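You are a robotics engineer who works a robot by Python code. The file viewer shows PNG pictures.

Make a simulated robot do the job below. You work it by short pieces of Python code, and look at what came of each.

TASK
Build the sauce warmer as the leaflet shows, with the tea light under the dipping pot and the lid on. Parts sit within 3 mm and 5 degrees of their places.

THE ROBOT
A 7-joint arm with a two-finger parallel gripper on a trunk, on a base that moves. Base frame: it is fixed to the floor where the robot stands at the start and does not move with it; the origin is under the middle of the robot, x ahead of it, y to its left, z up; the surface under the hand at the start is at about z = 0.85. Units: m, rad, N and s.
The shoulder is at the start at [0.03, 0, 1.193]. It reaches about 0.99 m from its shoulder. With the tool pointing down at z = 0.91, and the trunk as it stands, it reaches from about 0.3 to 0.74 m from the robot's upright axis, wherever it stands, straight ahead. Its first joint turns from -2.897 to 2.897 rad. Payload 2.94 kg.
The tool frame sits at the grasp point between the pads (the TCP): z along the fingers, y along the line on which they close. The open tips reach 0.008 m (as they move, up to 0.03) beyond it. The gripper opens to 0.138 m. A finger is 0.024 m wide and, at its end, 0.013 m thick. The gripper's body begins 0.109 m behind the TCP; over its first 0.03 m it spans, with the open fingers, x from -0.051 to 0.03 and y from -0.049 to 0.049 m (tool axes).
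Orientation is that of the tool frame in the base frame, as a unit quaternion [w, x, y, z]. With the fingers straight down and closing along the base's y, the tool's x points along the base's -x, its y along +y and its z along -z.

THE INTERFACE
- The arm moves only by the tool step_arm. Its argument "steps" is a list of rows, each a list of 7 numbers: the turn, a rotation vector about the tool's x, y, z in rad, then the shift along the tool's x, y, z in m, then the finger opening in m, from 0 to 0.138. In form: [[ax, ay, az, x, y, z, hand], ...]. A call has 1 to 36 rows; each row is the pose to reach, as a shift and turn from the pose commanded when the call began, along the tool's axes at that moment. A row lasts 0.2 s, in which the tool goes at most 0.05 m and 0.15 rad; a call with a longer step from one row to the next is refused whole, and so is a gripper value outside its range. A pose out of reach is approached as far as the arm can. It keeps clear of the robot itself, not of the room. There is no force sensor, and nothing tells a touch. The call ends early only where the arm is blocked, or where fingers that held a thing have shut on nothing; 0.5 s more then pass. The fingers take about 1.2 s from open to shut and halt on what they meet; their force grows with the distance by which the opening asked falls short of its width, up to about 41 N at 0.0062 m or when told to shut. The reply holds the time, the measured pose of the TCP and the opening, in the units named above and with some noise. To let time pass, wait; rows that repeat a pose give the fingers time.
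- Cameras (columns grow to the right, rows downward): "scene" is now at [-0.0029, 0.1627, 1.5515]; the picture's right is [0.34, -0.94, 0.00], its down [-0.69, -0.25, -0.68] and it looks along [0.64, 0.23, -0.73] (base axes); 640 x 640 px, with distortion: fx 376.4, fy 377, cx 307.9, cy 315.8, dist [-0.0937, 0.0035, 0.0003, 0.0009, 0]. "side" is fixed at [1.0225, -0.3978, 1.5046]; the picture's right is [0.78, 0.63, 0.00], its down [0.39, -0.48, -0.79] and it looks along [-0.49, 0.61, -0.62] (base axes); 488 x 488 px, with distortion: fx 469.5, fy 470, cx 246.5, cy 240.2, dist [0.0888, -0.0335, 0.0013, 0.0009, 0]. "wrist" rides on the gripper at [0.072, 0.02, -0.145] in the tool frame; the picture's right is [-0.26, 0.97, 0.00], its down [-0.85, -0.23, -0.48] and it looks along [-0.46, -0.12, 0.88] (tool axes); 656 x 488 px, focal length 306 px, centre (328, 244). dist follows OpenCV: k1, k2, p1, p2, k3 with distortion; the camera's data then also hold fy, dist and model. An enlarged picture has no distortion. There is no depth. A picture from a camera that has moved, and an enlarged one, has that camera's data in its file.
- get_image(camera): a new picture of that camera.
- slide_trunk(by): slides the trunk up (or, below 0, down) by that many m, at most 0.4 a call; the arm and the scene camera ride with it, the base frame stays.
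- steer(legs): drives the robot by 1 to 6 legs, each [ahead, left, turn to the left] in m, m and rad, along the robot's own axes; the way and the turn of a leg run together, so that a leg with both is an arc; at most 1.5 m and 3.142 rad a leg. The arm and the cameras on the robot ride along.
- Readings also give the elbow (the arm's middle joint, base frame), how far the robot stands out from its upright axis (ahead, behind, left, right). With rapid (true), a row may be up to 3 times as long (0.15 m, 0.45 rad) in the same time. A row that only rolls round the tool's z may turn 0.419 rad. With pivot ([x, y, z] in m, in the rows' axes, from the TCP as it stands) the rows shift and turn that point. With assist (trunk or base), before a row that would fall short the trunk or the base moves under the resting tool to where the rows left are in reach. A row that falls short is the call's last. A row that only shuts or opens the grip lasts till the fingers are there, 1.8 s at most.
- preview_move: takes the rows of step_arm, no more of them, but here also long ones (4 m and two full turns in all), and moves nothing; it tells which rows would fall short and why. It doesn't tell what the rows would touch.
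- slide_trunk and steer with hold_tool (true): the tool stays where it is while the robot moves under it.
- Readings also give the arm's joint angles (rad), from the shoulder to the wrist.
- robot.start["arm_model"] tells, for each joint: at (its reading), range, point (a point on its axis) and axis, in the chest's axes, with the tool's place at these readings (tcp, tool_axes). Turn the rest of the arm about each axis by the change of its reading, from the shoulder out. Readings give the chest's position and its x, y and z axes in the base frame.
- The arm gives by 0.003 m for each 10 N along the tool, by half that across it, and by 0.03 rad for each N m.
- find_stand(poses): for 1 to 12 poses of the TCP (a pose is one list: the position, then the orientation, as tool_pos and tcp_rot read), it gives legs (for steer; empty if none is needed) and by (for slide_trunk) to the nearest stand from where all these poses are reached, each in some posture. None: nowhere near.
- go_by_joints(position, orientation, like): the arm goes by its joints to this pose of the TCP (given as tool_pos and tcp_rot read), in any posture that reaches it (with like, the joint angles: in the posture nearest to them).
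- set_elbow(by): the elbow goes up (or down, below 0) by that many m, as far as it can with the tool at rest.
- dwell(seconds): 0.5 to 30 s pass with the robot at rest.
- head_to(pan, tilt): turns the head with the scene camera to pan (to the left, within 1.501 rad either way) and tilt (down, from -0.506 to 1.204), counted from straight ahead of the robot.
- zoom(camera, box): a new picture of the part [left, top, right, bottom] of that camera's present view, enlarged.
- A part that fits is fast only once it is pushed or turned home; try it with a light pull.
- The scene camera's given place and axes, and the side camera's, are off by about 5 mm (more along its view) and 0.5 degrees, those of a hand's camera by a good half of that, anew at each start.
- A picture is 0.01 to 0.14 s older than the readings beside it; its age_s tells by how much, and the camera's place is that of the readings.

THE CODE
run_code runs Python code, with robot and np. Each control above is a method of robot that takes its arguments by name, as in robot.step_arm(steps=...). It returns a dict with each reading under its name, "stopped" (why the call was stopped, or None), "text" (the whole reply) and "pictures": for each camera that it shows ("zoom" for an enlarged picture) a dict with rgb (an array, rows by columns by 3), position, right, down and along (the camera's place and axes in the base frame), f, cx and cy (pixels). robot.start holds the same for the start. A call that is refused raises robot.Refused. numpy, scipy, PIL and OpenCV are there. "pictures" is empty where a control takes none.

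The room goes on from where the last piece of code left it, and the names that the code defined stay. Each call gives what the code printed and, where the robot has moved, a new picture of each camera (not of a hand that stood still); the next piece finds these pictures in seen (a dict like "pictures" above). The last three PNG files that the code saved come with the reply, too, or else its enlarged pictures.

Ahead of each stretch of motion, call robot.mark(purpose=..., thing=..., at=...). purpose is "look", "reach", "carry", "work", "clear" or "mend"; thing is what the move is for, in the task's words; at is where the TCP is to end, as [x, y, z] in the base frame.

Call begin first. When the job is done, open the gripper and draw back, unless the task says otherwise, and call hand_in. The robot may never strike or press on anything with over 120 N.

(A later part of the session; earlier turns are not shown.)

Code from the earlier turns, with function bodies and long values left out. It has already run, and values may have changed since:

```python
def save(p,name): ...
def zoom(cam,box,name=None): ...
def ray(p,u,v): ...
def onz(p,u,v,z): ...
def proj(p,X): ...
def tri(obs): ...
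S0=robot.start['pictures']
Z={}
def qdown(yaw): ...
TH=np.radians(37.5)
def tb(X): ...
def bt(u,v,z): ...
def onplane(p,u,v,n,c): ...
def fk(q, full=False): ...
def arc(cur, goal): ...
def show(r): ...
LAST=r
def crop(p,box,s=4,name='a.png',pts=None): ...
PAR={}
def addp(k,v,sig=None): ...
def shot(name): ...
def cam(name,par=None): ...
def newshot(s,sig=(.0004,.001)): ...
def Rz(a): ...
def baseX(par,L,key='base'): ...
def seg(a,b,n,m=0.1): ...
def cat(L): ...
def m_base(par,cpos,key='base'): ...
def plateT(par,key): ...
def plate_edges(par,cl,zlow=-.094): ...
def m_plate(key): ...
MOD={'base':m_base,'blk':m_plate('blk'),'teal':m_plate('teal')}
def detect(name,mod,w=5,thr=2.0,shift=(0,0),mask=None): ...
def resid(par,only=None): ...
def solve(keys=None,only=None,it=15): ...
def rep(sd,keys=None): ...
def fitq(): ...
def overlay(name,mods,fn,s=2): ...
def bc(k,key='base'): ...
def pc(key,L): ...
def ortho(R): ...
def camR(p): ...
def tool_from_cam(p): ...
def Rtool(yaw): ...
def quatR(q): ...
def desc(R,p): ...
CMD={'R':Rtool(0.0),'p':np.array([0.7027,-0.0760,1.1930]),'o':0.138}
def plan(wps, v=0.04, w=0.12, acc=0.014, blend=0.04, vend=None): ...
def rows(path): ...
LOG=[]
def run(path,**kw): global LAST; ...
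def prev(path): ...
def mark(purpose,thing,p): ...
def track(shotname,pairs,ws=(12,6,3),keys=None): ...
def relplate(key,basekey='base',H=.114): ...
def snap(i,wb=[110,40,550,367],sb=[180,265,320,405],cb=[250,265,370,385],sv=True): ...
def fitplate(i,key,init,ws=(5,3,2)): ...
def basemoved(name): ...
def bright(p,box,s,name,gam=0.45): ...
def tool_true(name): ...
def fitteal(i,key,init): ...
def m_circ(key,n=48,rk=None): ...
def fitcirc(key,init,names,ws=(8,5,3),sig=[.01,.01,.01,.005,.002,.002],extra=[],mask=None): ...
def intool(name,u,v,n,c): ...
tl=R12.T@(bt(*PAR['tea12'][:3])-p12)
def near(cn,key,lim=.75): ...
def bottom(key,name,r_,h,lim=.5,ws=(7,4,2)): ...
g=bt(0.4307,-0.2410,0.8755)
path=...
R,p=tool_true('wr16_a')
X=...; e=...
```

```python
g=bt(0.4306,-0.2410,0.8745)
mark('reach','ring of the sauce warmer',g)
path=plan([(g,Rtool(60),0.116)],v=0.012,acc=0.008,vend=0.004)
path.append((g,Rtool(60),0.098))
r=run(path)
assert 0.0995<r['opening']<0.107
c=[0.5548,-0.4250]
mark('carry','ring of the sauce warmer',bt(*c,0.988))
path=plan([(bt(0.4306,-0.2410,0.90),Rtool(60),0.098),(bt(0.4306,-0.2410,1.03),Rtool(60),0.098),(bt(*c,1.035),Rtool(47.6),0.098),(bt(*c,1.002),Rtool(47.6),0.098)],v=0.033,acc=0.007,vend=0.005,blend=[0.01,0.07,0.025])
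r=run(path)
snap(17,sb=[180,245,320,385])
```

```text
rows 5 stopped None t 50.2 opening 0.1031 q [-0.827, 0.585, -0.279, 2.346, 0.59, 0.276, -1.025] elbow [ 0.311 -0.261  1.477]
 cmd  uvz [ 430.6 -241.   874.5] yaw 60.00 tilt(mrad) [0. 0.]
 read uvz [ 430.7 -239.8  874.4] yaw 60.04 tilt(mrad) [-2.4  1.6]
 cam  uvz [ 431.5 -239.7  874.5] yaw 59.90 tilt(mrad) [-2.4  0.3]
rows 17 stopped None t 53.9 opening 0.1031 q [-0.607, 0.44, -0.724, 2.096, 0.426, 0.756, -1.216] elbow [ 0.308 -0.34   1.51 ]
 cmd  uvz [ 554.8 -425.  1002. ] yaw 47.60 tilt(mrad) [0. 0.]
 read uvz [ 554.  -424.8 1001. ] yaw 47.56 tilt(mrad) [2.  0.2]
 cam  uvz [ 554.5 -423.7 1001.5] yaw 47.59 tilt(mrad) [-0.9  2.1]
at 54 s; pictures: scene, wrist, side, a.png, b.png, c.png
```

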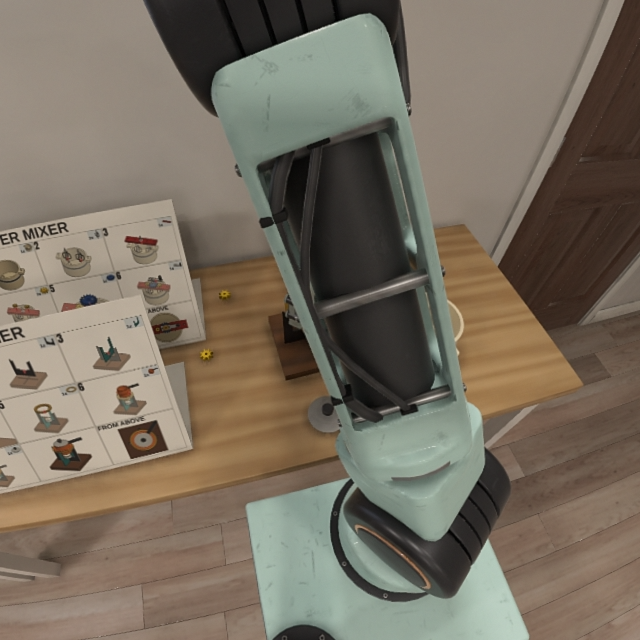

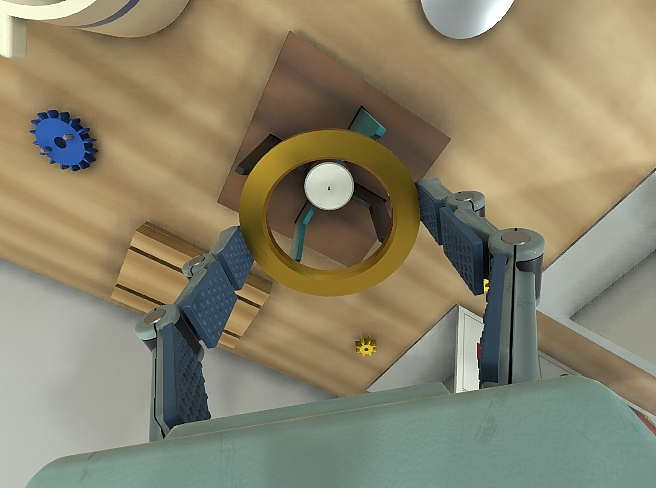

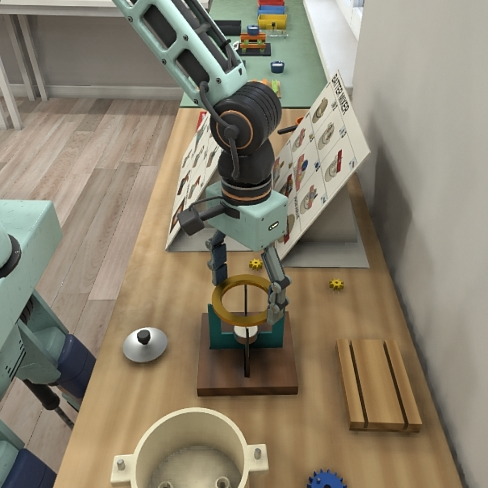

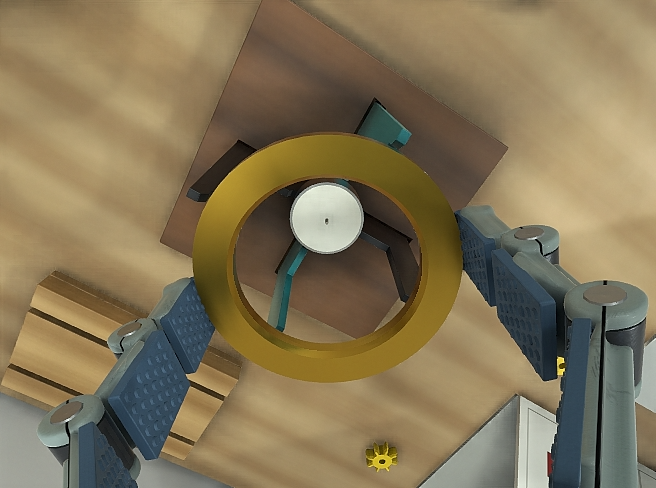

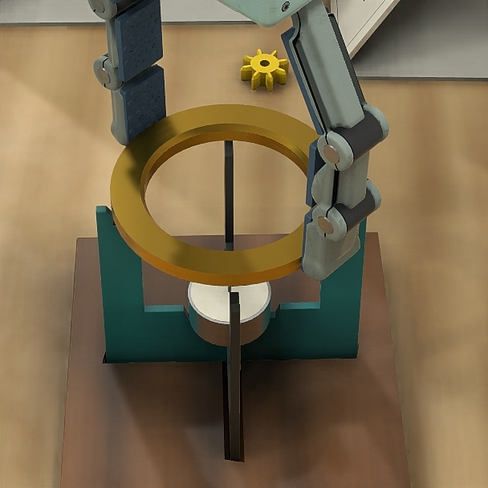

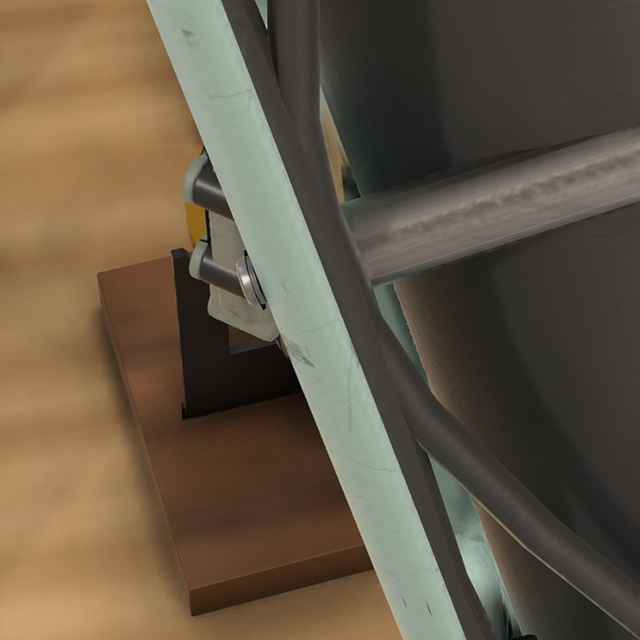

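```python
track('wr17',[('wr17_a','base'),('wr17_a','t16'),('wr17_a','b16')],ws=(5,3,2))
R,p=tool_true('wr17_a');print(desc(R,p));X=tb(p+R@[0,0.0005,0.0125])
fitcirc('ring17',list(X)+[.052],['wr17_a','si_h17'],ws=(3,2,2),sig=[.003,.003,.003,.0001,.05,.05])
fitcirc('ringi17',list(PAR['ring17'][:3])+[.0388],['wr17_a','si_h17'],ws=(3,2,2),sig=[.003,.003,.003,.0001,.05,.05])
rl=R.T@(bt(*PAR['ring17'][:3])-p);print(rl)
overlay('wr17_a',['ring17','base','t16','b16'],'a.png',2);overlay('si_h17',['ring17','ringi17'],'b.png',2)
```

```text
uvz [ 555.2 -423.4 1001.6] yaw 47.55 tilt(mrad) [-0.6  1.8]
ring17 [ 554.2 -423.5  988.2   52.     3.3    2.5] +- [0.1 0.2 0.3 0.1 4.7 6.2]
   wr17_a 45 0.04   si_h17 42 0.19
ringi17 [ 554.1 -423.6  988.4   38.8    6.8    0.7] +- [0.2 0.2 0.3 0.1 6.4 8.6]
   wr17_a 39 0.19   si_h17 43 0.25
[0.0007 0.0007 0.0134]
at 54 s; pictures: a.png, b.png
```

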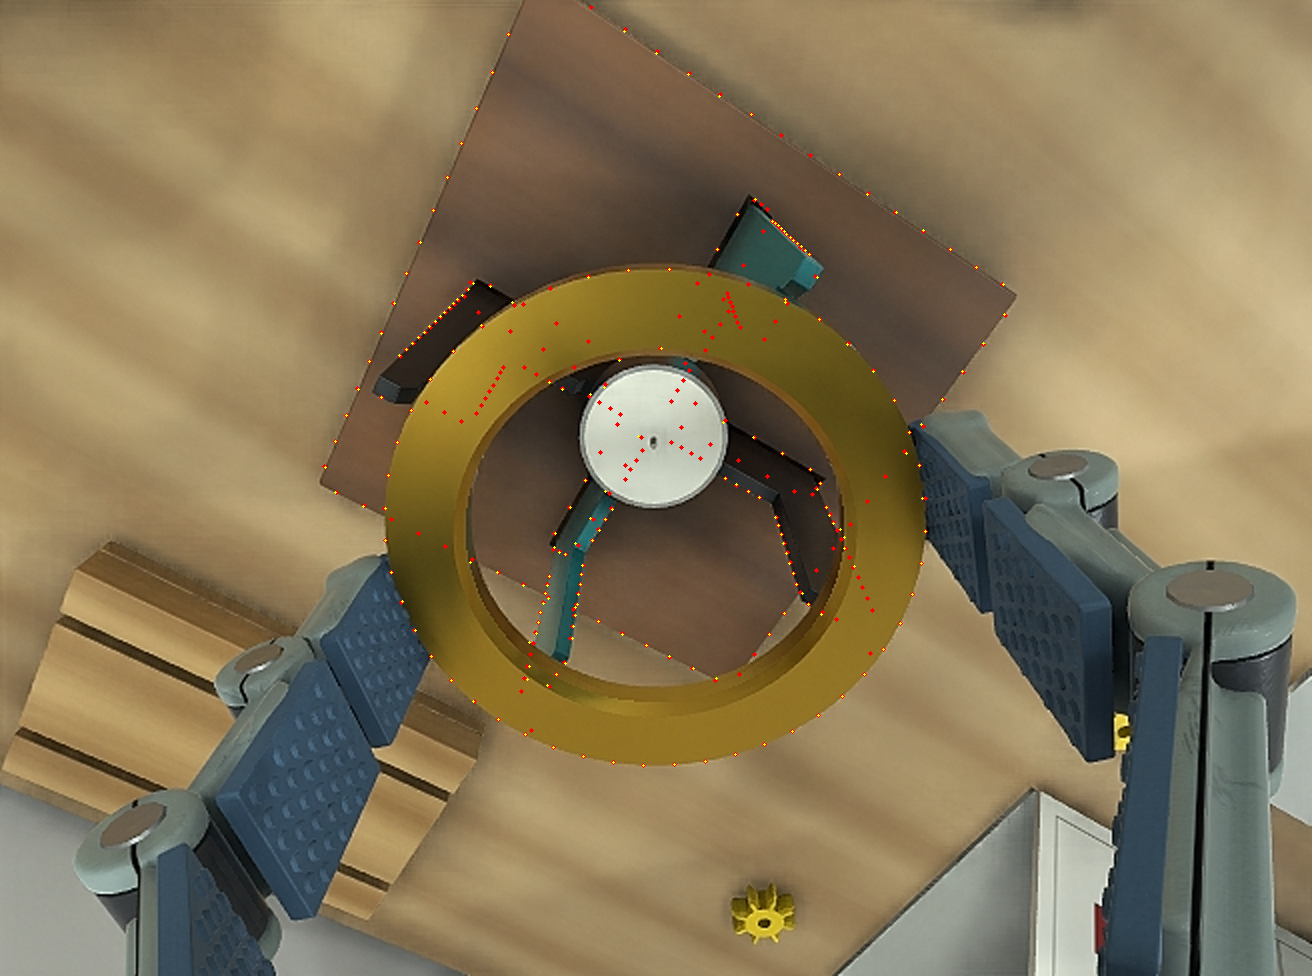

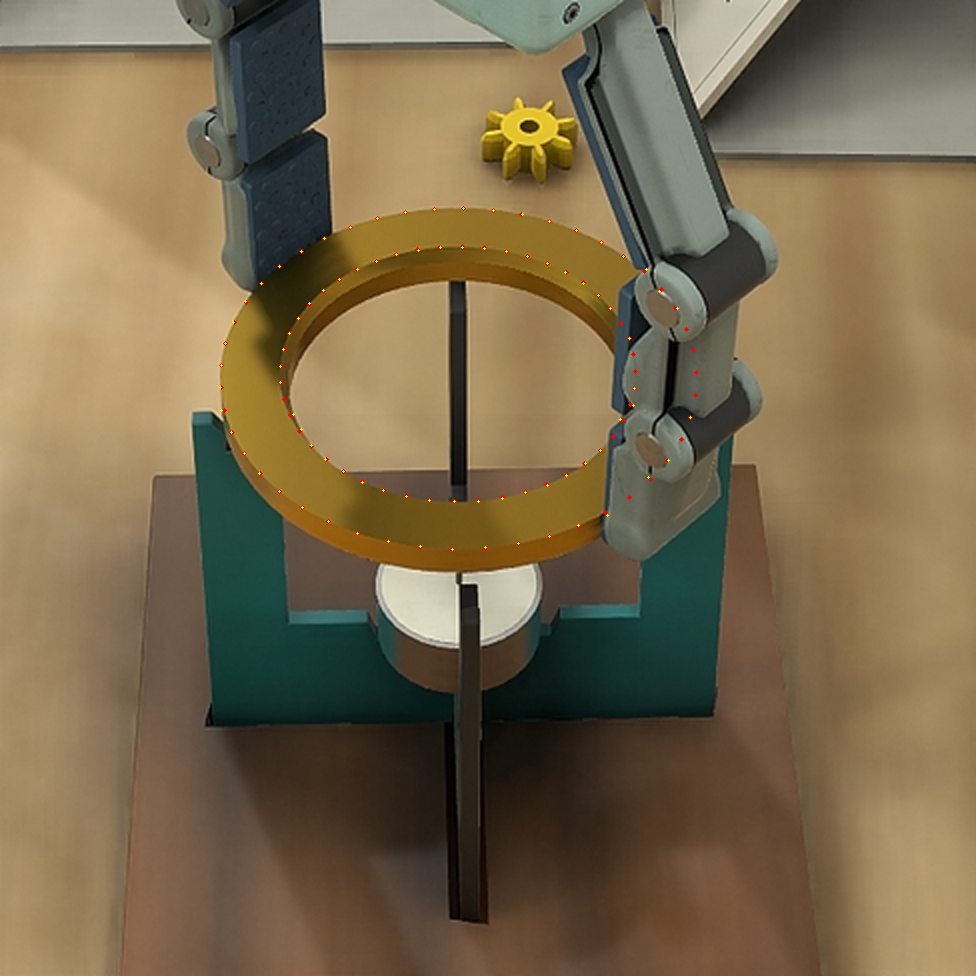

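```python
c=[0.5554,-0.4259]
mark('carry','ring of the sauce warmer',bt(*c,0.9888))
path=plan([(bt(*c,0.999),Rtool(47.6),0.098),(bt(*c,0.9888),Rtool(47.6),0.098)],v=0.004,acc=0.004,blend=0.001)
r=run(path)
snap(18,sb=[180,245,320,385],sv=False)
track('wr18',[('wr18_a','base')],ws=(6,3,2))
R,p=tool_true('wr18_a');print(desc(R,p));X=tb(p+R@rl)
fitcirc('ring18',list(X)+[.052],['wr18_a','si_h18'],ws=(3,2,2),sig=[.003,.003,.003,.0001,.05,.05])
overlay('wr18_a',['ring18','t16','b16'],'a.png',2);overlay('si_h18',['ring18','t16'],'b.png',2)
```

```text
rows 5 stopped None t 55.4 opening 0.1031 q [-0.585, 0.466, -0.7, 2.1, 0.452, 0.728, -1.237] elbow [ 0.315 -0.338  1.5  ]
 cmd  uvz [ 555.4 -425.9  988.8] yaw 47.60 tilt(mrad) [0. 0.]
 read uvz [ 556.4 -425.3  988.6] yaw 47.56 tilt(mrad) [2.  0.2]
 cam  uvz [ 554.8 -425.   989.5] yaw 47.54 tilt(mrad) [-0.5  2.3]
uvz [ 556.  -423.9  989.8] yaw 47.52 tilt(mrad) [0.5 1.4]
ring18 [ 555.1 -424.   976.2   52.     3.7    4. ] +- [0.2 0.2 0.3 0.1 4.8 6.6]
   wr18_a 46 0.1   si_h18 39 0.18
at 55 s; pictures: scene, wrist, side, a.png, b.png
```

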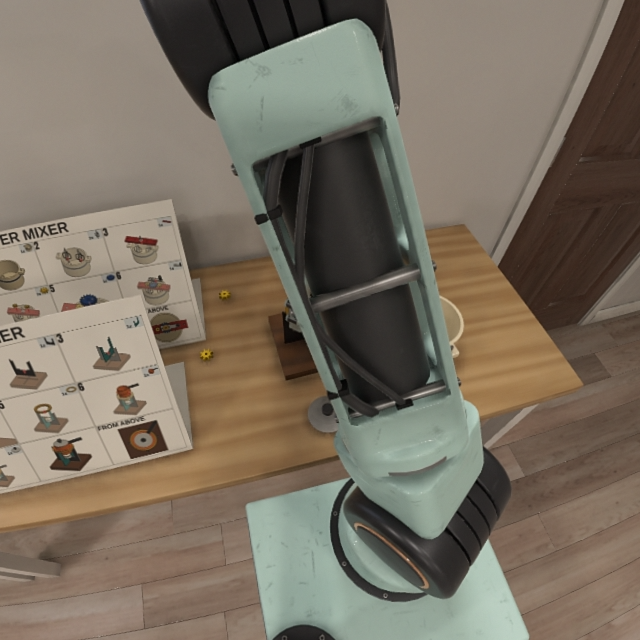

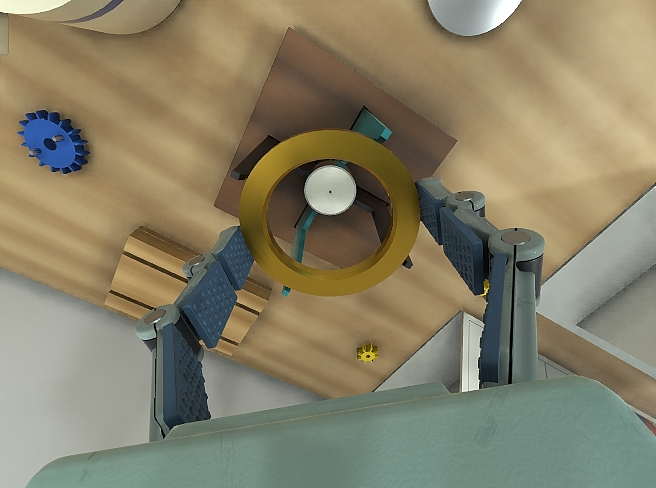

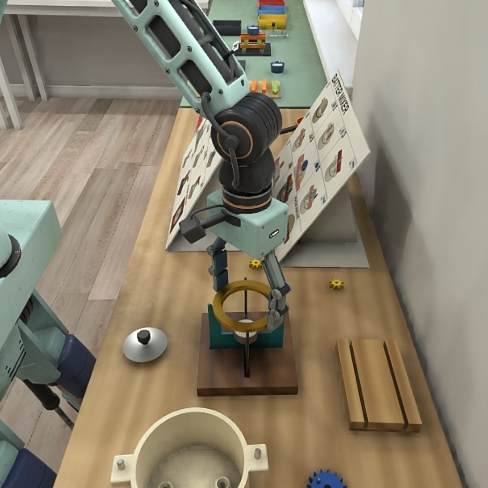

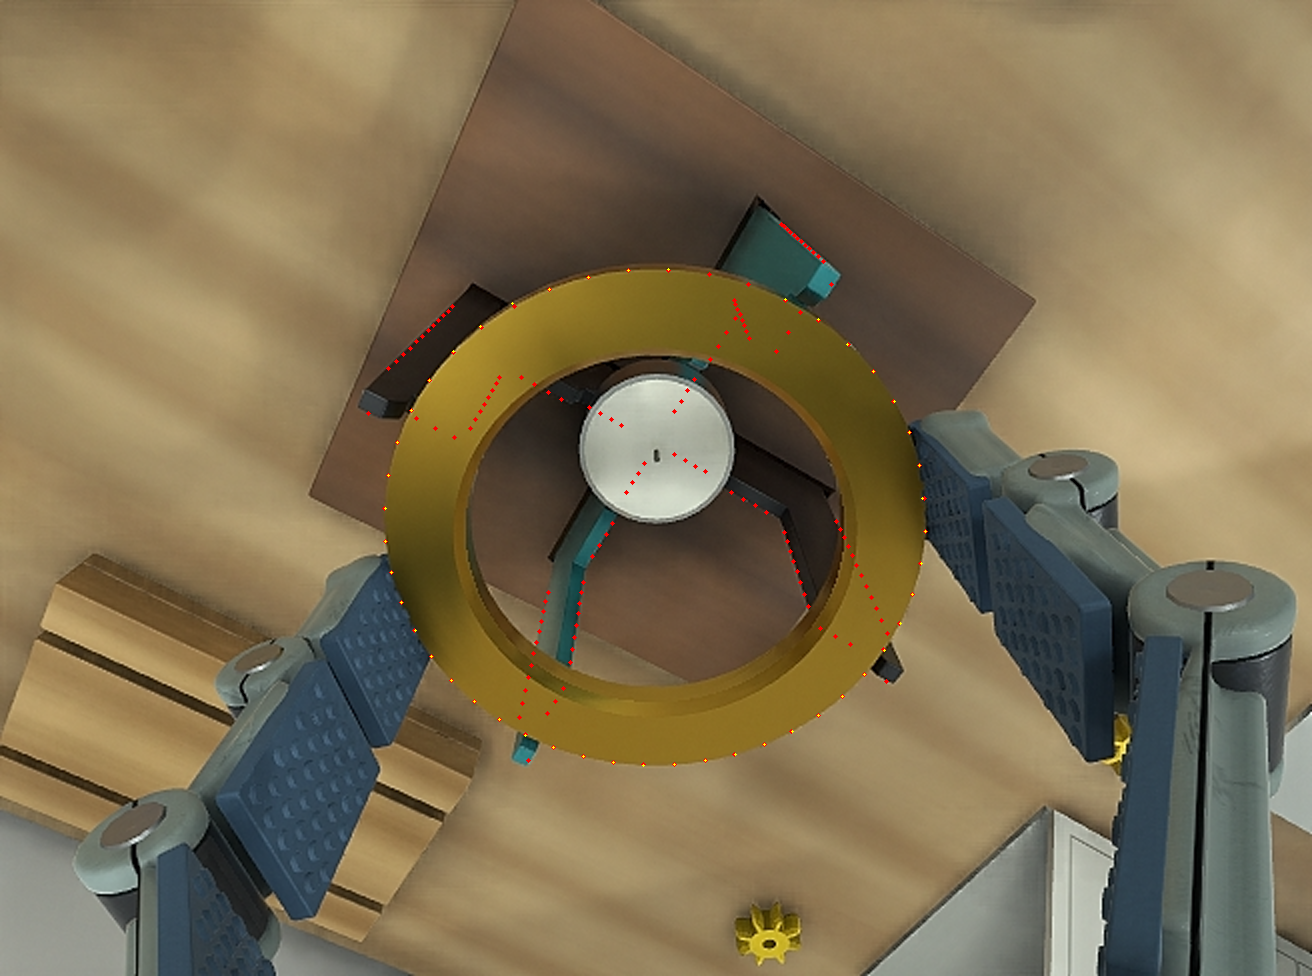

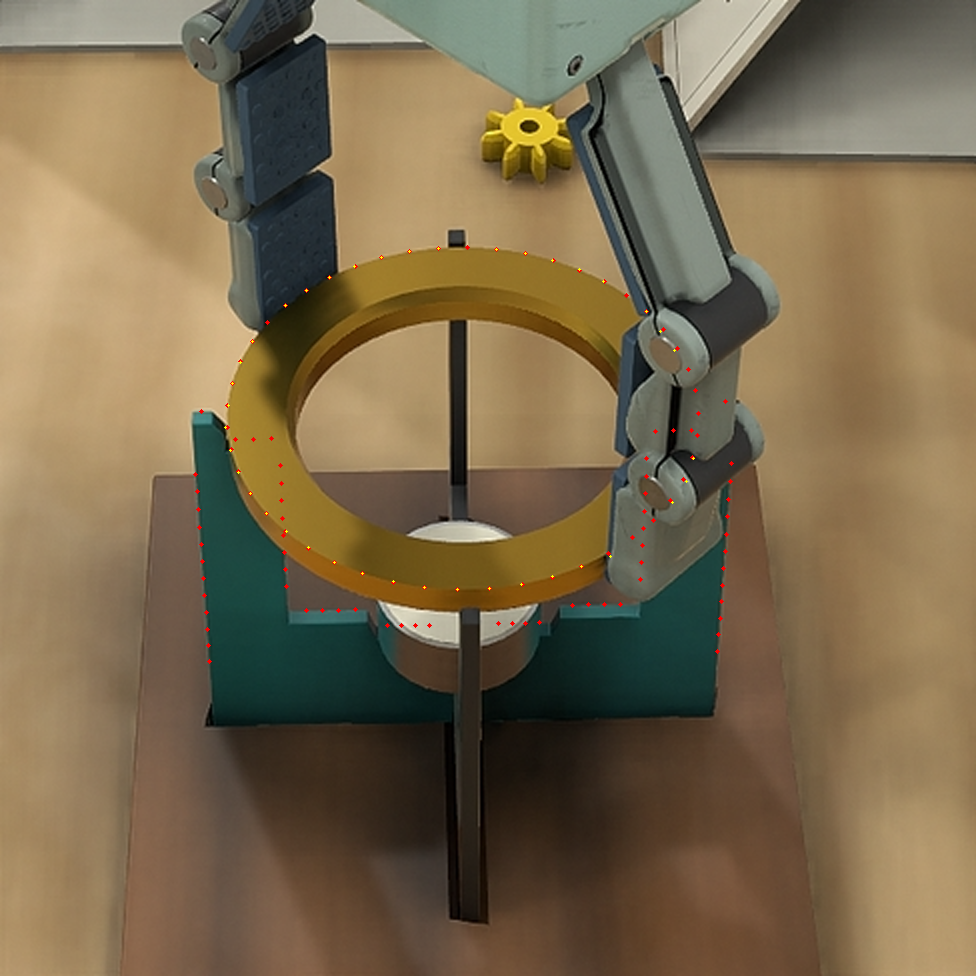

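```python
save(Z['si_pot'],'a.png')
c=cam('sc_pot')
for z in (0.90,0.91,0.92):
    pts=np.array([tb(onz(c,*uv,z)) for uv in [(141,277),(200,195),(275,179),(348,228),(300,305),(215,330),(160,315),(330,198)]])
    A=np.c_[2*pts[:,:2],np.ones(len(pts))];s=np.linalg.lstsq(A,(pts[:,:2]**2).sum(1),rcond=None)[0];print(z,s[:2],np.sqrt(s[2]+s[0]**2+s[1]**2))
Z['sc_full']=S0['scene'];Z['si_full']=S0['side']
for nm,a_,b_ in [('L1 TL',(137,339),(234,62)),('L1 TR',(388,278),(235,137)),('L2 TL',(163,238),(338,69)),('L2 TR',(360,205),(370,151))]:
    X,e=tri([(cam('sc_full'),*a_),(cam('si_full'),*b_)]);print(nm,tb(X),e)
print('L2 BL',tb(onz(cam('si_full'),271,163,.855)),'L2 BR',tb(onz(cam('si_full'),276,264,.855)),tb(onz(cam('si_full'),369,267,.855)))
print('beater',tb(tri([(cam('sc_full'),73,402),(cam('si_full'),248,93)])[0]))
```

```text
0.9 [0.7346 0.3871] 0.03718504250877981
0.91 [0.7247 0.3831] 0.036611130530461146
0.92 [0.7149 0.3792] 0.03603721855213685
L1 TL [0.5094 0.2688 1.1194] [0.4, 0.4]
L1 TR [ 0.5266 -0.1497  1.1188] [2.8, 2.8]
L2 TL [0.7612 0.2194 1.1199] [1.4, 1.4]
L2 TR [ 0.7615 -0.1981  1.1186] [0.8, 0.8]
L2 BL [0.6093 0.2392 0.855 ] L2 BR [ 0.6116 -0.1918  0.855 ] [ 0.8025 -0.1969  0.855 ]
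beater [0.5377 0.4347 0.975 ]
at 55 s; pictures: a.png
```

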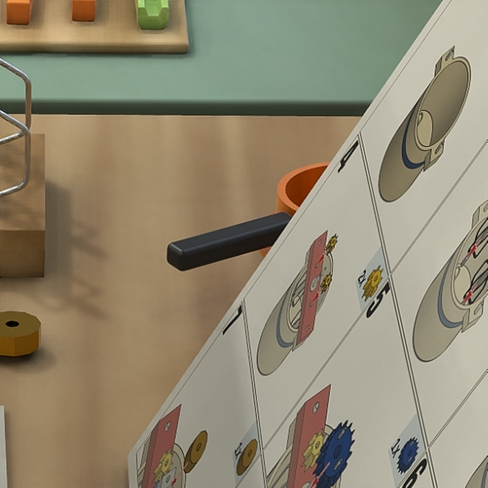

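```python
H1,e=tri([(cam('sc_pot'),396,416),(cam('si_pot'),168,245)]);print(tb(H1),e)
H0,e=tri([(cam('sc_pot'),292,316),(cam('si_pot'),280,212)]);print(tb(H0),e)
d=tb(H1-H0);print(np.degrees(np.arctan2(d[1],d[0])),d)
fitcirc('pot',[.7215,.382,.913,.0365],['sc_pot'],ws=(4,2),sig=[.01,.01,.0001,.005,.002,.002])
overlay('sc_pot',['pot'],'a.png',1);overlay('si_pot',['pot'],'b.png',2)
```

```text
[0.6285 0.3289 0.9113] [0.7, 0.7]
[0.6835 0.3638 0.9129] [1.2, 1.2]
-147.63308279216366 [-0.055  -0.0349 -0.0016]
pot [721.6 381.8 913.   36.1   0.    0.2] +- [0.2 0.1 0.1 0.1 1.9 1.9]
   sc_pot 47 0.02
at 55 s; pictures: a.png, b.png
```

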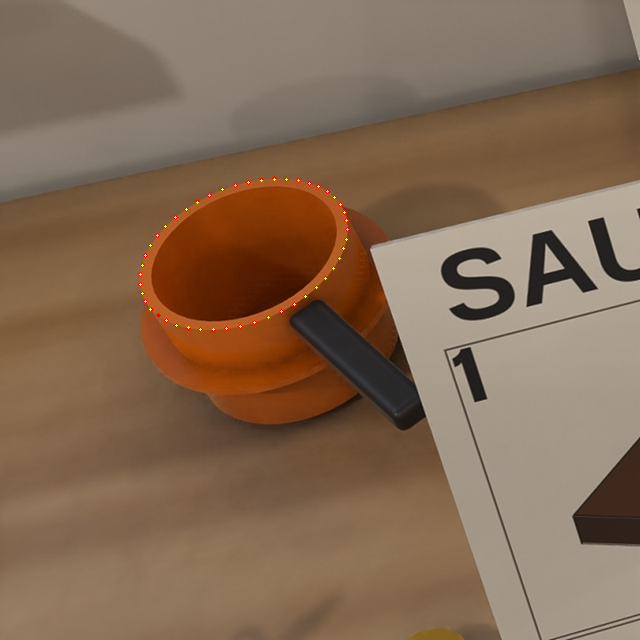

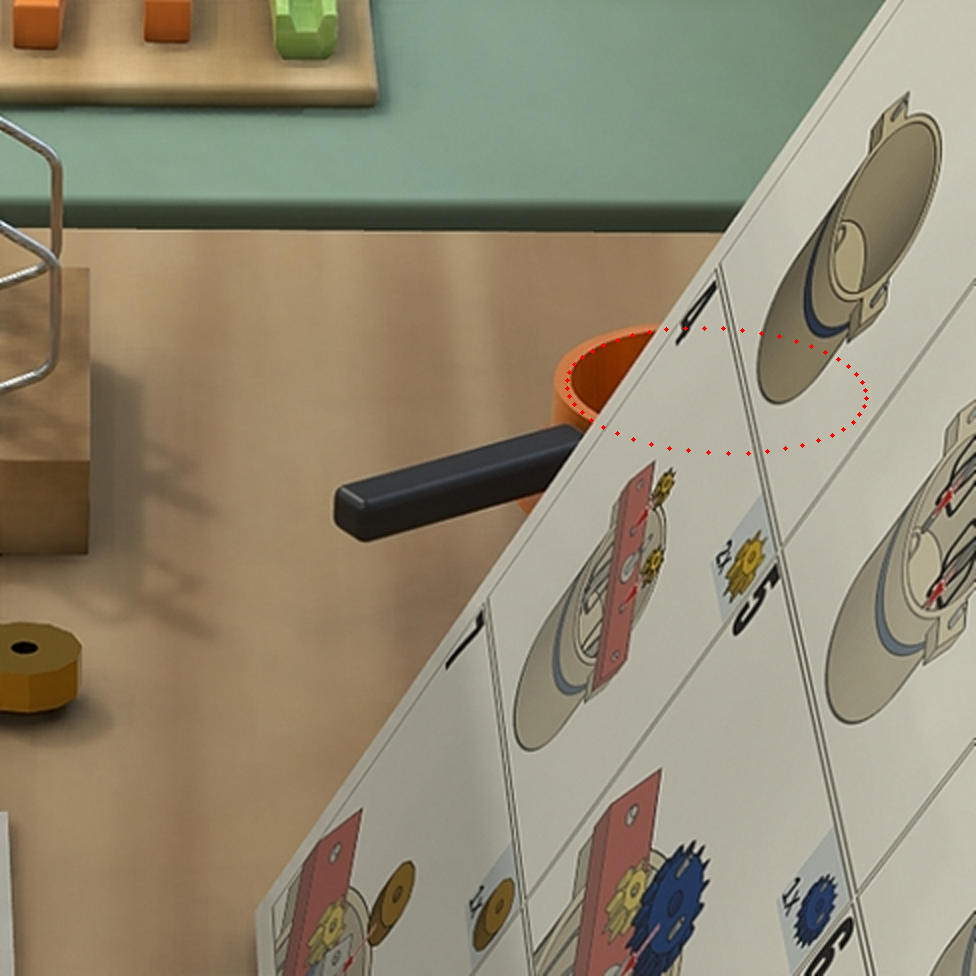

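```python
c=[0.5554,-0.4261]
mark('carry','ring of the sauce warmer',bt(*c,0.9876))
r=run([(bt(*c,0.9876),Rtool(47.6),0.098)])
e=bt(0.60,-0.39,1.19)
mark('clear','ring of the sauce warmer',e)
first=(bt(*c,0.9876),Rtool(47.6),0.12)
CMD['o']=0.12
path=[first]+plan([(bt(*c,1.05),Rtool(47.6),0.12),(e,Rtool(32.4),0.096)],v=0.04,acc=0.01,blend=0.04)
r=run(path)
Z['wr19_a']=zoom('wrist',[190,40,410,204],'a.png');Z['si_h19']=zoom('side',[190,265,310,385],'b.png')
```

```text
rows 1 stopped None t 55.7 opening 0.1031 q [-0.581, 0.468, -0.698, 2.101, 0.454, 0.724, -1.241] elbow [ 0.318 -0.339  1.505]
 cmd  uvz [ 555.4 -426.1  987.6] yaw 47.60 tilt(mrad) [0. 0.]
 read uvz [ 556.3 -426.2  988.4] yaw 47.56 tilt(mrad) [0. 0.]
 cam  uvz [ 555.6 -425.1  989. ] yaw 47.50 tilt(mrad) [1.4 1. ]
rows 11 stopped None t 58.8 opening 0.0956 q [-0.78, 0.293, -0.867, 1.679, 0.234, 1.276, -0.698] elbow [ 0.257 -0.348  1.534]
 cmd  uvz [ 600. -390. 1190.] yaw 32.40 tilt(mrad) [0. 0.]
 read uvz [ 599.7 -390.6 1189.3] yaw 32.14 tilt(mrad) [0. 0.]
 cam  uvz [ 600.4 -389.6 1190.4] yaw 32.26 tilt(mrad) [-0.2 -0.9]
at 59 s; pictures: scene, wrist, side, a.png, b.png
```

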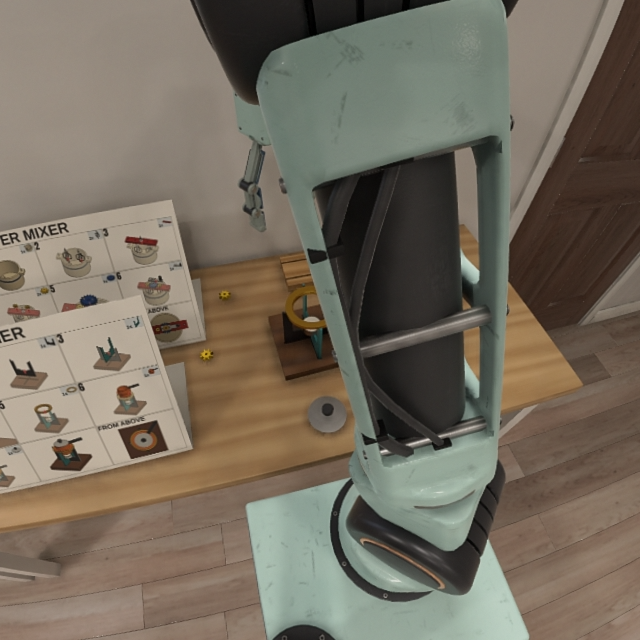

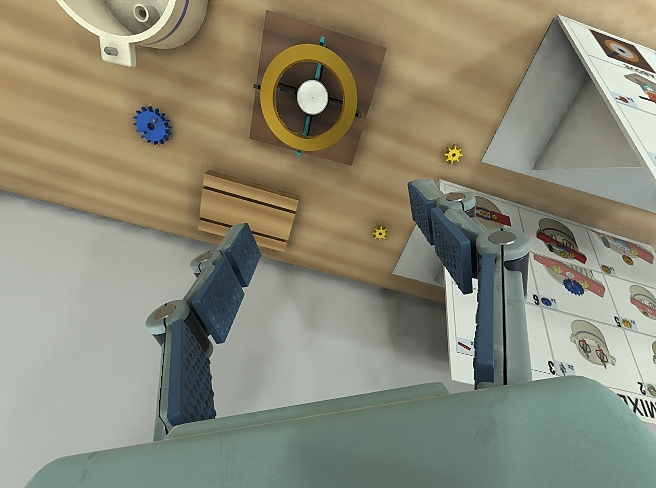

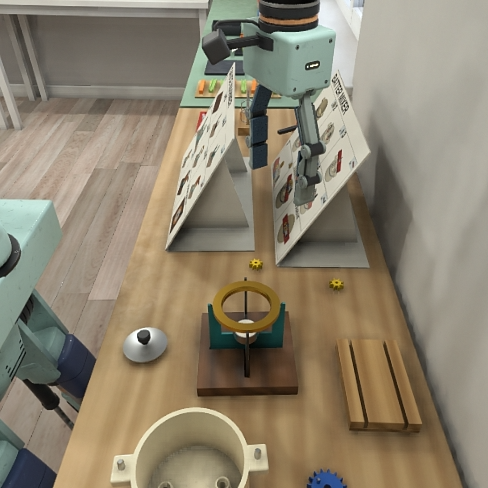

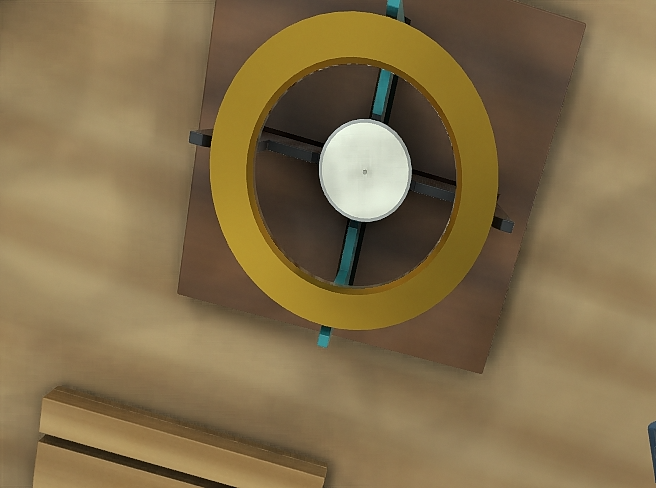

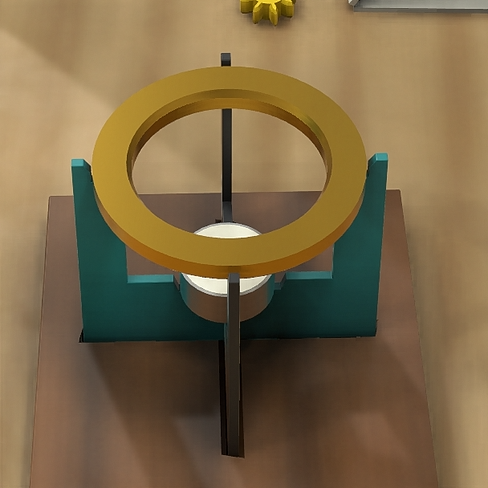

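```python
Z['wr19_a']=zoom('wrist',[205,0,435,171]);newshot('wr19',(.0008,.0015))
track('wr19',[('wr19_a','base')],ws=(7,3,2))
fitcirc('ringF',[.5552,-.4242,.9756,.052],['wr19_a','si_h19'],ws=(4,2,2),sig=[.003,.003,.003,.0001,.05,.05])
fitcirc('teaF',[.554,-.4235,.919,.018],['wr19_a','si_b16'],ws=(2,2),sig=[.003,.003,.003,.0001,.03,.03])
basemoved('si_h19')
assert abs(PAR['ringF'][2]-.9756)<.0015
def chest(r):
    return np.array(r['chest position']),np.arctan2(r['chest axes'][0][1],r['chest axes'][0][0])
def drive(goal_uv,head=0.):
    global LAST
    w0=robot.get_image(camera='wrist')['pictures']['wrist'];R0,p0=tool_from_cam(w0)
    cs=np.mean([l[1]['chest position'] for l in LOG[-3:]],0);h0=chest(LAST)[1]
    g=bt(*goal_uv,0);leg=arc([cs[0],cs[1],h0],[g[0],g[1],TH+head]);print('leg',np.round(leg,3),'from',tb(cs))
    if abs(leg[2])<.02: leg[2]=0.
    r=robot.steer(legs=[leg]);LAST=r;show(r)
    c1,h1=chest(r);dR=Rz(h1-h0)
    w1=robot.get_image(camera='wrist')['pictures']['wrist'];R1,p1=tool_from_cam(w1)
    z=CMD['p'][2];CMD['p']=(c1+dR@(CMD['p']-cs)+p1+dR@(CMD['p']-p0))/2;CMD['p'][2]=z;CMD['R']=dR@CMD['R']
    print('stand',tb(c1),np.degrees(h1-TH));print(' cmd',desc(CMD['R'],CMD['p']));print(' cam',desc(R1,p1))
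mark('reach','dipping pot',bt(0.60,0.33,1.19))
drive([0.12,0.30])
```

```text
ringF [ 555.  -425.1  975.7   52.     0.4    2.2] +- [0.1 0.1 0.2 0.1 4.2 5.9]
   wr19_a 48 0.09   si_h19 48 0.04
teaF [ 553.9 -423.5  919.    18.1   14.7   18.2] +- [ 0.1  0.3  0.3  0.1 13.9 17.3]
   wr19_a 25 1.54   si_b16 47 0.3
base shift [-0.08 -0.04  0.02  1.62]
leg [0.    0.722 0.001] from [ 0.1194 -0.4218  1.1927]
None
time_s: 65.3
tool_pos: [0.279, 0.6284, 1.1899]
tcp_rot: [0.0, -0.568, 0.823, 0.0]
opening: 0.0956
joint angles: [-0.78, 0.295, -0.867, 1.679, 0.234, 1.276, -0.698]
elbow: [-0.0173, 0.4535, 1.5325]
trunk travel left (down, up): [-0.414, 0.04]
robot x, y, heading: [-0.086, 0.3113, 0.647]
stands out: [0.532, 0.283, 0.283, 0.283]
chest position: [-0.0859, 0.3125, 1.1937]
chest axes: [[0.7984, 0.6021, 0.0], [-0.6021, 0.7984, -0.0008], [-0.0005, 0.0006, 1.0]]
head pan, tilt: [-0.248, 0.918]
stand [0.1221 0.3002 1.1937] -0.47883882239262093
 cmd uvz [ 602.8  328.7 1190. ] yaw 31.96 tilt(mrad) [0. 0.]
 cam uvz [ 603.1  329.4 1190. ] yaw 31.85 tilt(mrad) [-1.3  0.2]
at 65 s; pictures: scene, wrist, side, 201_zoom.png
```

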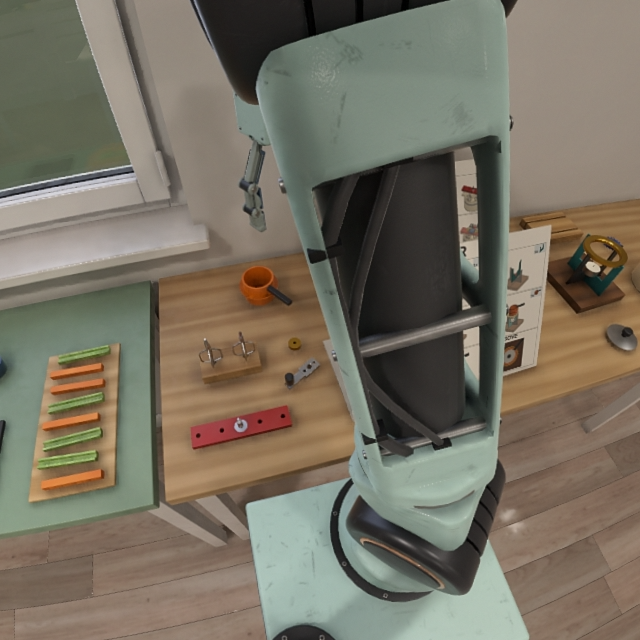

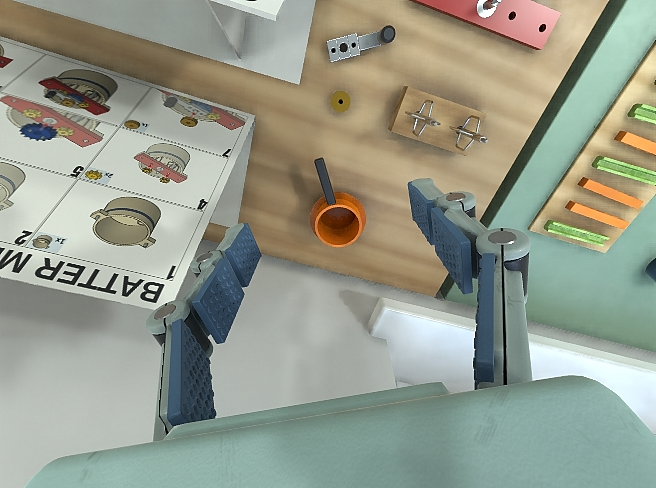

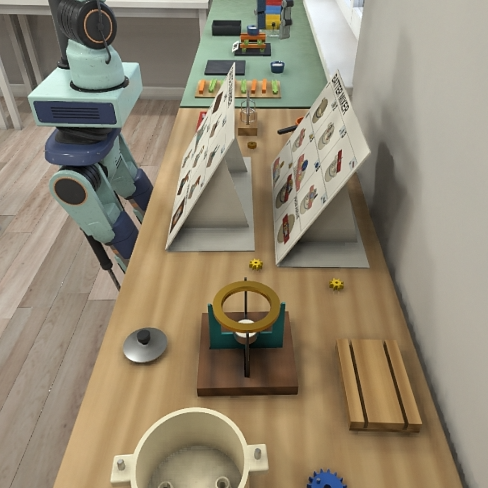

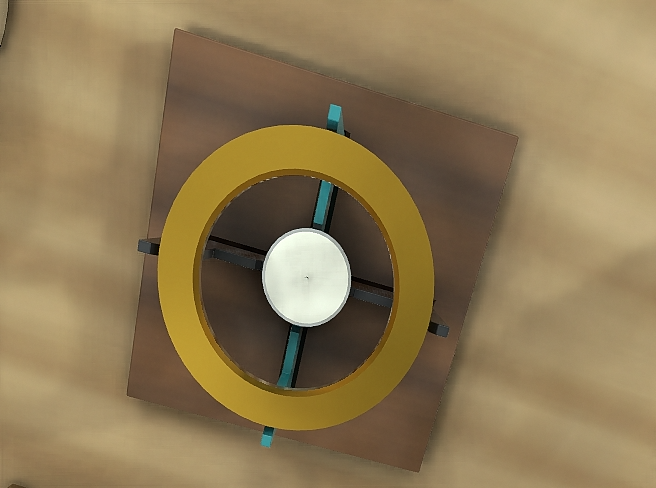

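```python
Z['wr20_a']=zoom('wrist',[260,148,404,255]);Z['sc20_a']=zoom('scene',[215,235,321,341])
newshot('wr20',(.0008,.0015));newshot('sc20',(.0008,.0015))
fitcirc('pot',[.7187,.3807,.916,.036],['sc_pot','wr20_a','sc20_a'],ws=(5,3,2),sig=[.01,.01,.01,.005,.002,.002],extra=['nwr20','nsc20'])
overlay('wr20_a',['pot'],'a.png',2);overlay('sc20_a',['pot'],'b.png',2)
```

```text
pot [717.6 380.2 917.1  35.8   0.    0.1] +- [1.4 0.6 1.4 0.1 1.9 1.9]
   sc_pot 47 0.03   wr20_a 48 0.21   sc20_a 48 0.05
at 65 s; pictures: a.png, b.png
```

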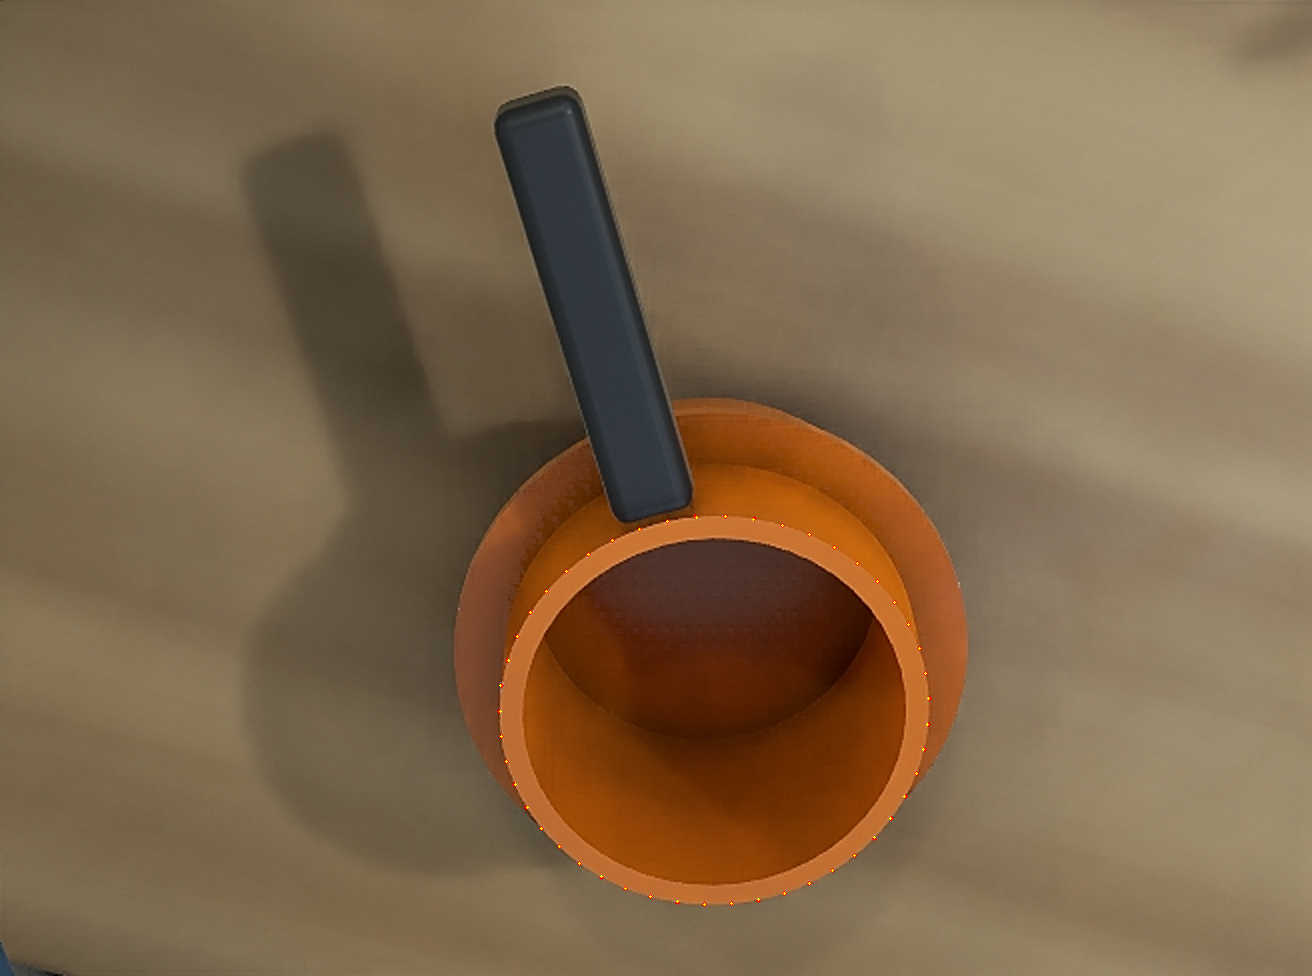

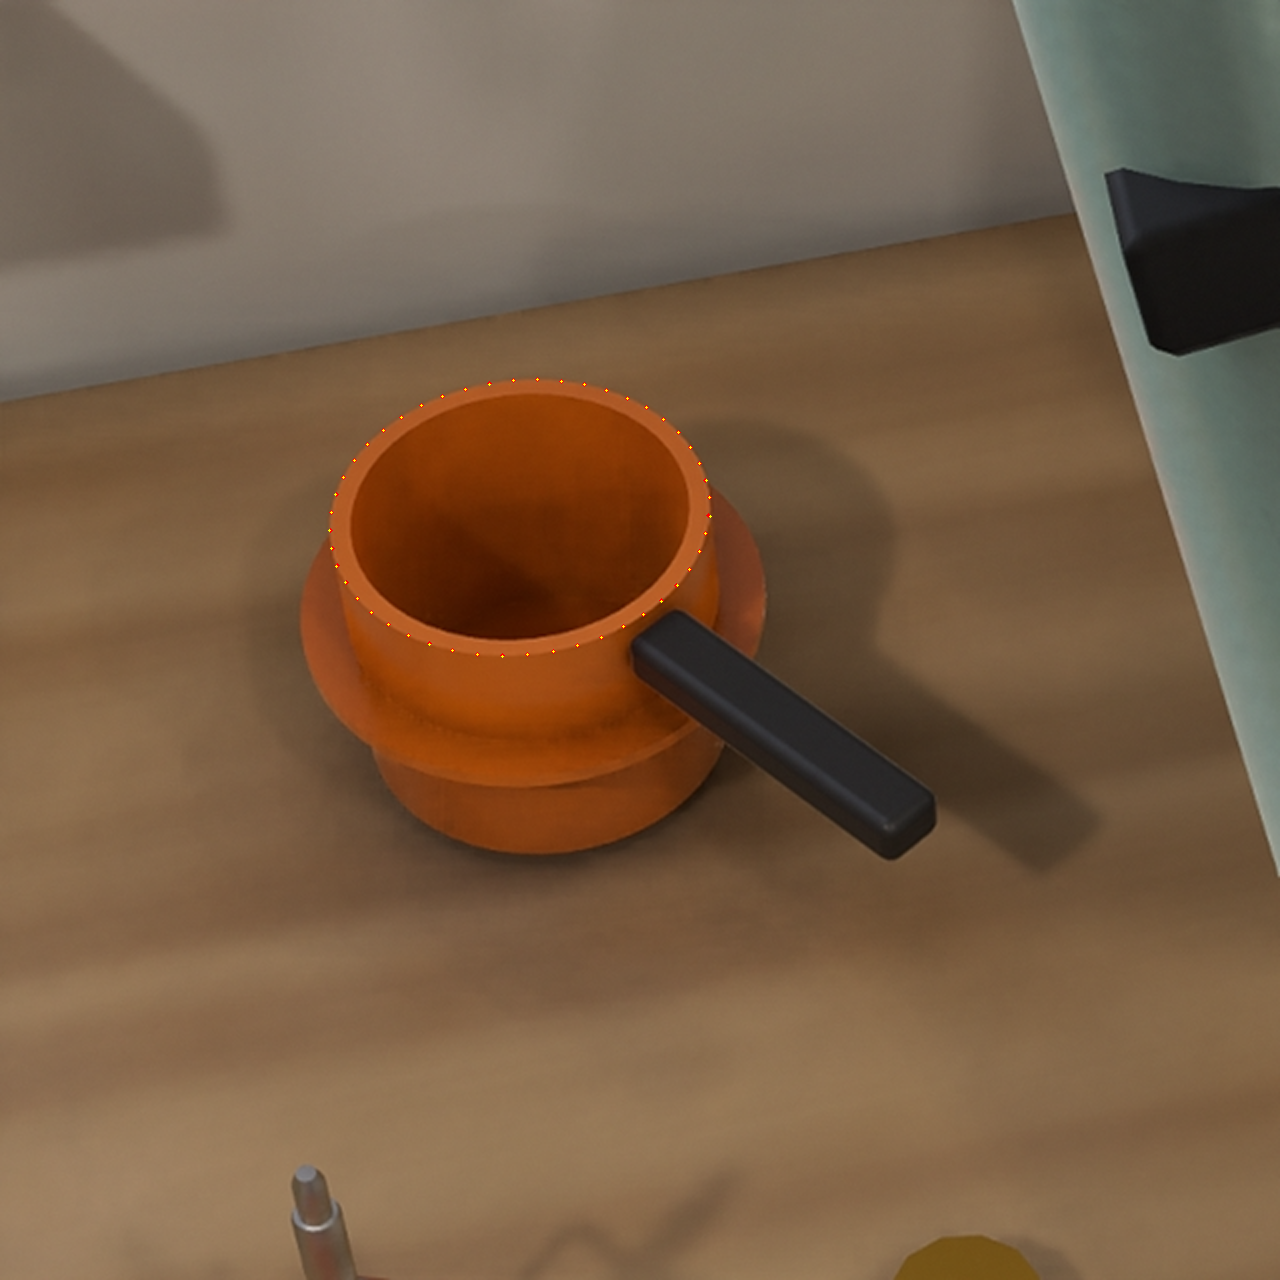

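```python
b=PAR['pot']
fitcirc('flange',[b[0],b[1],.891,.045],['sc_pot','wr20_a','sc20_a'],ws=(7,4,2),sig=[.0002,.0002,.01,.005,.0002,.0002],mask=lambda a,X:tb(X)[0]<b[0]+.012)
def hdir(name,p0,p1,z):
    a_=tb(onz(cam(name),*p0,z));b_=tb(onz(cam(name),*p1,z));d=b_-a_;return a_,b_,np.degrees(np.arctan2(d[1],d[0]))
print(hdir('wr20_a',(305.5,255),(247.5,62.5),.912));print(hdir('wr20_a',(346,245),(292.5,56),.908))
e=tb(onz(cam('wr20_a'),268.5,54,.913));print(e,np.degrees(np.arctan2(e[1]-b[1],e[0]-b[0])))
g=bt(0.7170,0.3796,0.922)
mark('reach','dipping pot',g)
path=plan([(bt(0.7170,0.3796,1.08),Rtool(32.8),0.096),(bt(0.7170,0.3796,0.955),Rtool(32.8),0.096)],v=0.04,acc=0.01,vend=0.007,blend=0.06)
r=run(path)
Z['wr21_a']=zoom('wrist',[150,20,510,288]);newshot('wr21',(.0008,.0015))
rep(track('wr21',[('wr21_a','pot')],ws=(4,3,2)))
R,p=tool_true('wr21_a');print(desc(R,p),'pot in tool',np.round(R.T@(bt(*PAR['pot'][:3])-p)*1000,1))
overlay('wr21_a',['pot','flange'],'a.png',2)
```

```text
flange [717.6 380.2 890.3  44.9   0.   -0. ] +- [0.2 0.1 0.3 0.1 0.2 0.2]
   sc_pot 17 0.03   wr20_a 23 0.48   sc20_a 26 0.24
(array([0.6892, 0.3536, 0.912 ]), array([0.6348, 0.3188, 0.912 ]), np.float64(-147.40514471549156))
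(array([0.6835, 0.3657, 0.908 ]), array([0.6299, 0.3315, 0.908 ]), np.float64(-147.52386856492996))
[0.6302 0.3241 0.913 ] -147.3252856659994
rows 12 stopped None t 68.2 opening 0.0956 q [-0.545, 0.883, -0.625, 1.475, 0.579, 0.974, -0.81] elbow [0.417 0.435 1.399]
 cmd  uvz [717.  379.6 955. ] yaw 32.80 tilt(mrad) [0. 0.]
 read uvz [717.9 376.4 954.2] yaw 32.30 tilt(mrad) [0.1 2. ]
 cam  uvz [717.1 377.9 956.7] yaw 32.39 tilt(mrad) [-1.1  3.3]
nwr21 [ 1.3 -0.3 -0.3  0.2  0.9  0.1] +- [0.3 0.3 0.4 1.4 1.4 1.5]
uvz [716.3 379.2 956.8] yaw 32.41 tilt(mrad) [-0.3  3.7] pot in tool [-1.7  0.1 39.8]
at 68 s; pictures: scene, wrist, side, a.png
```

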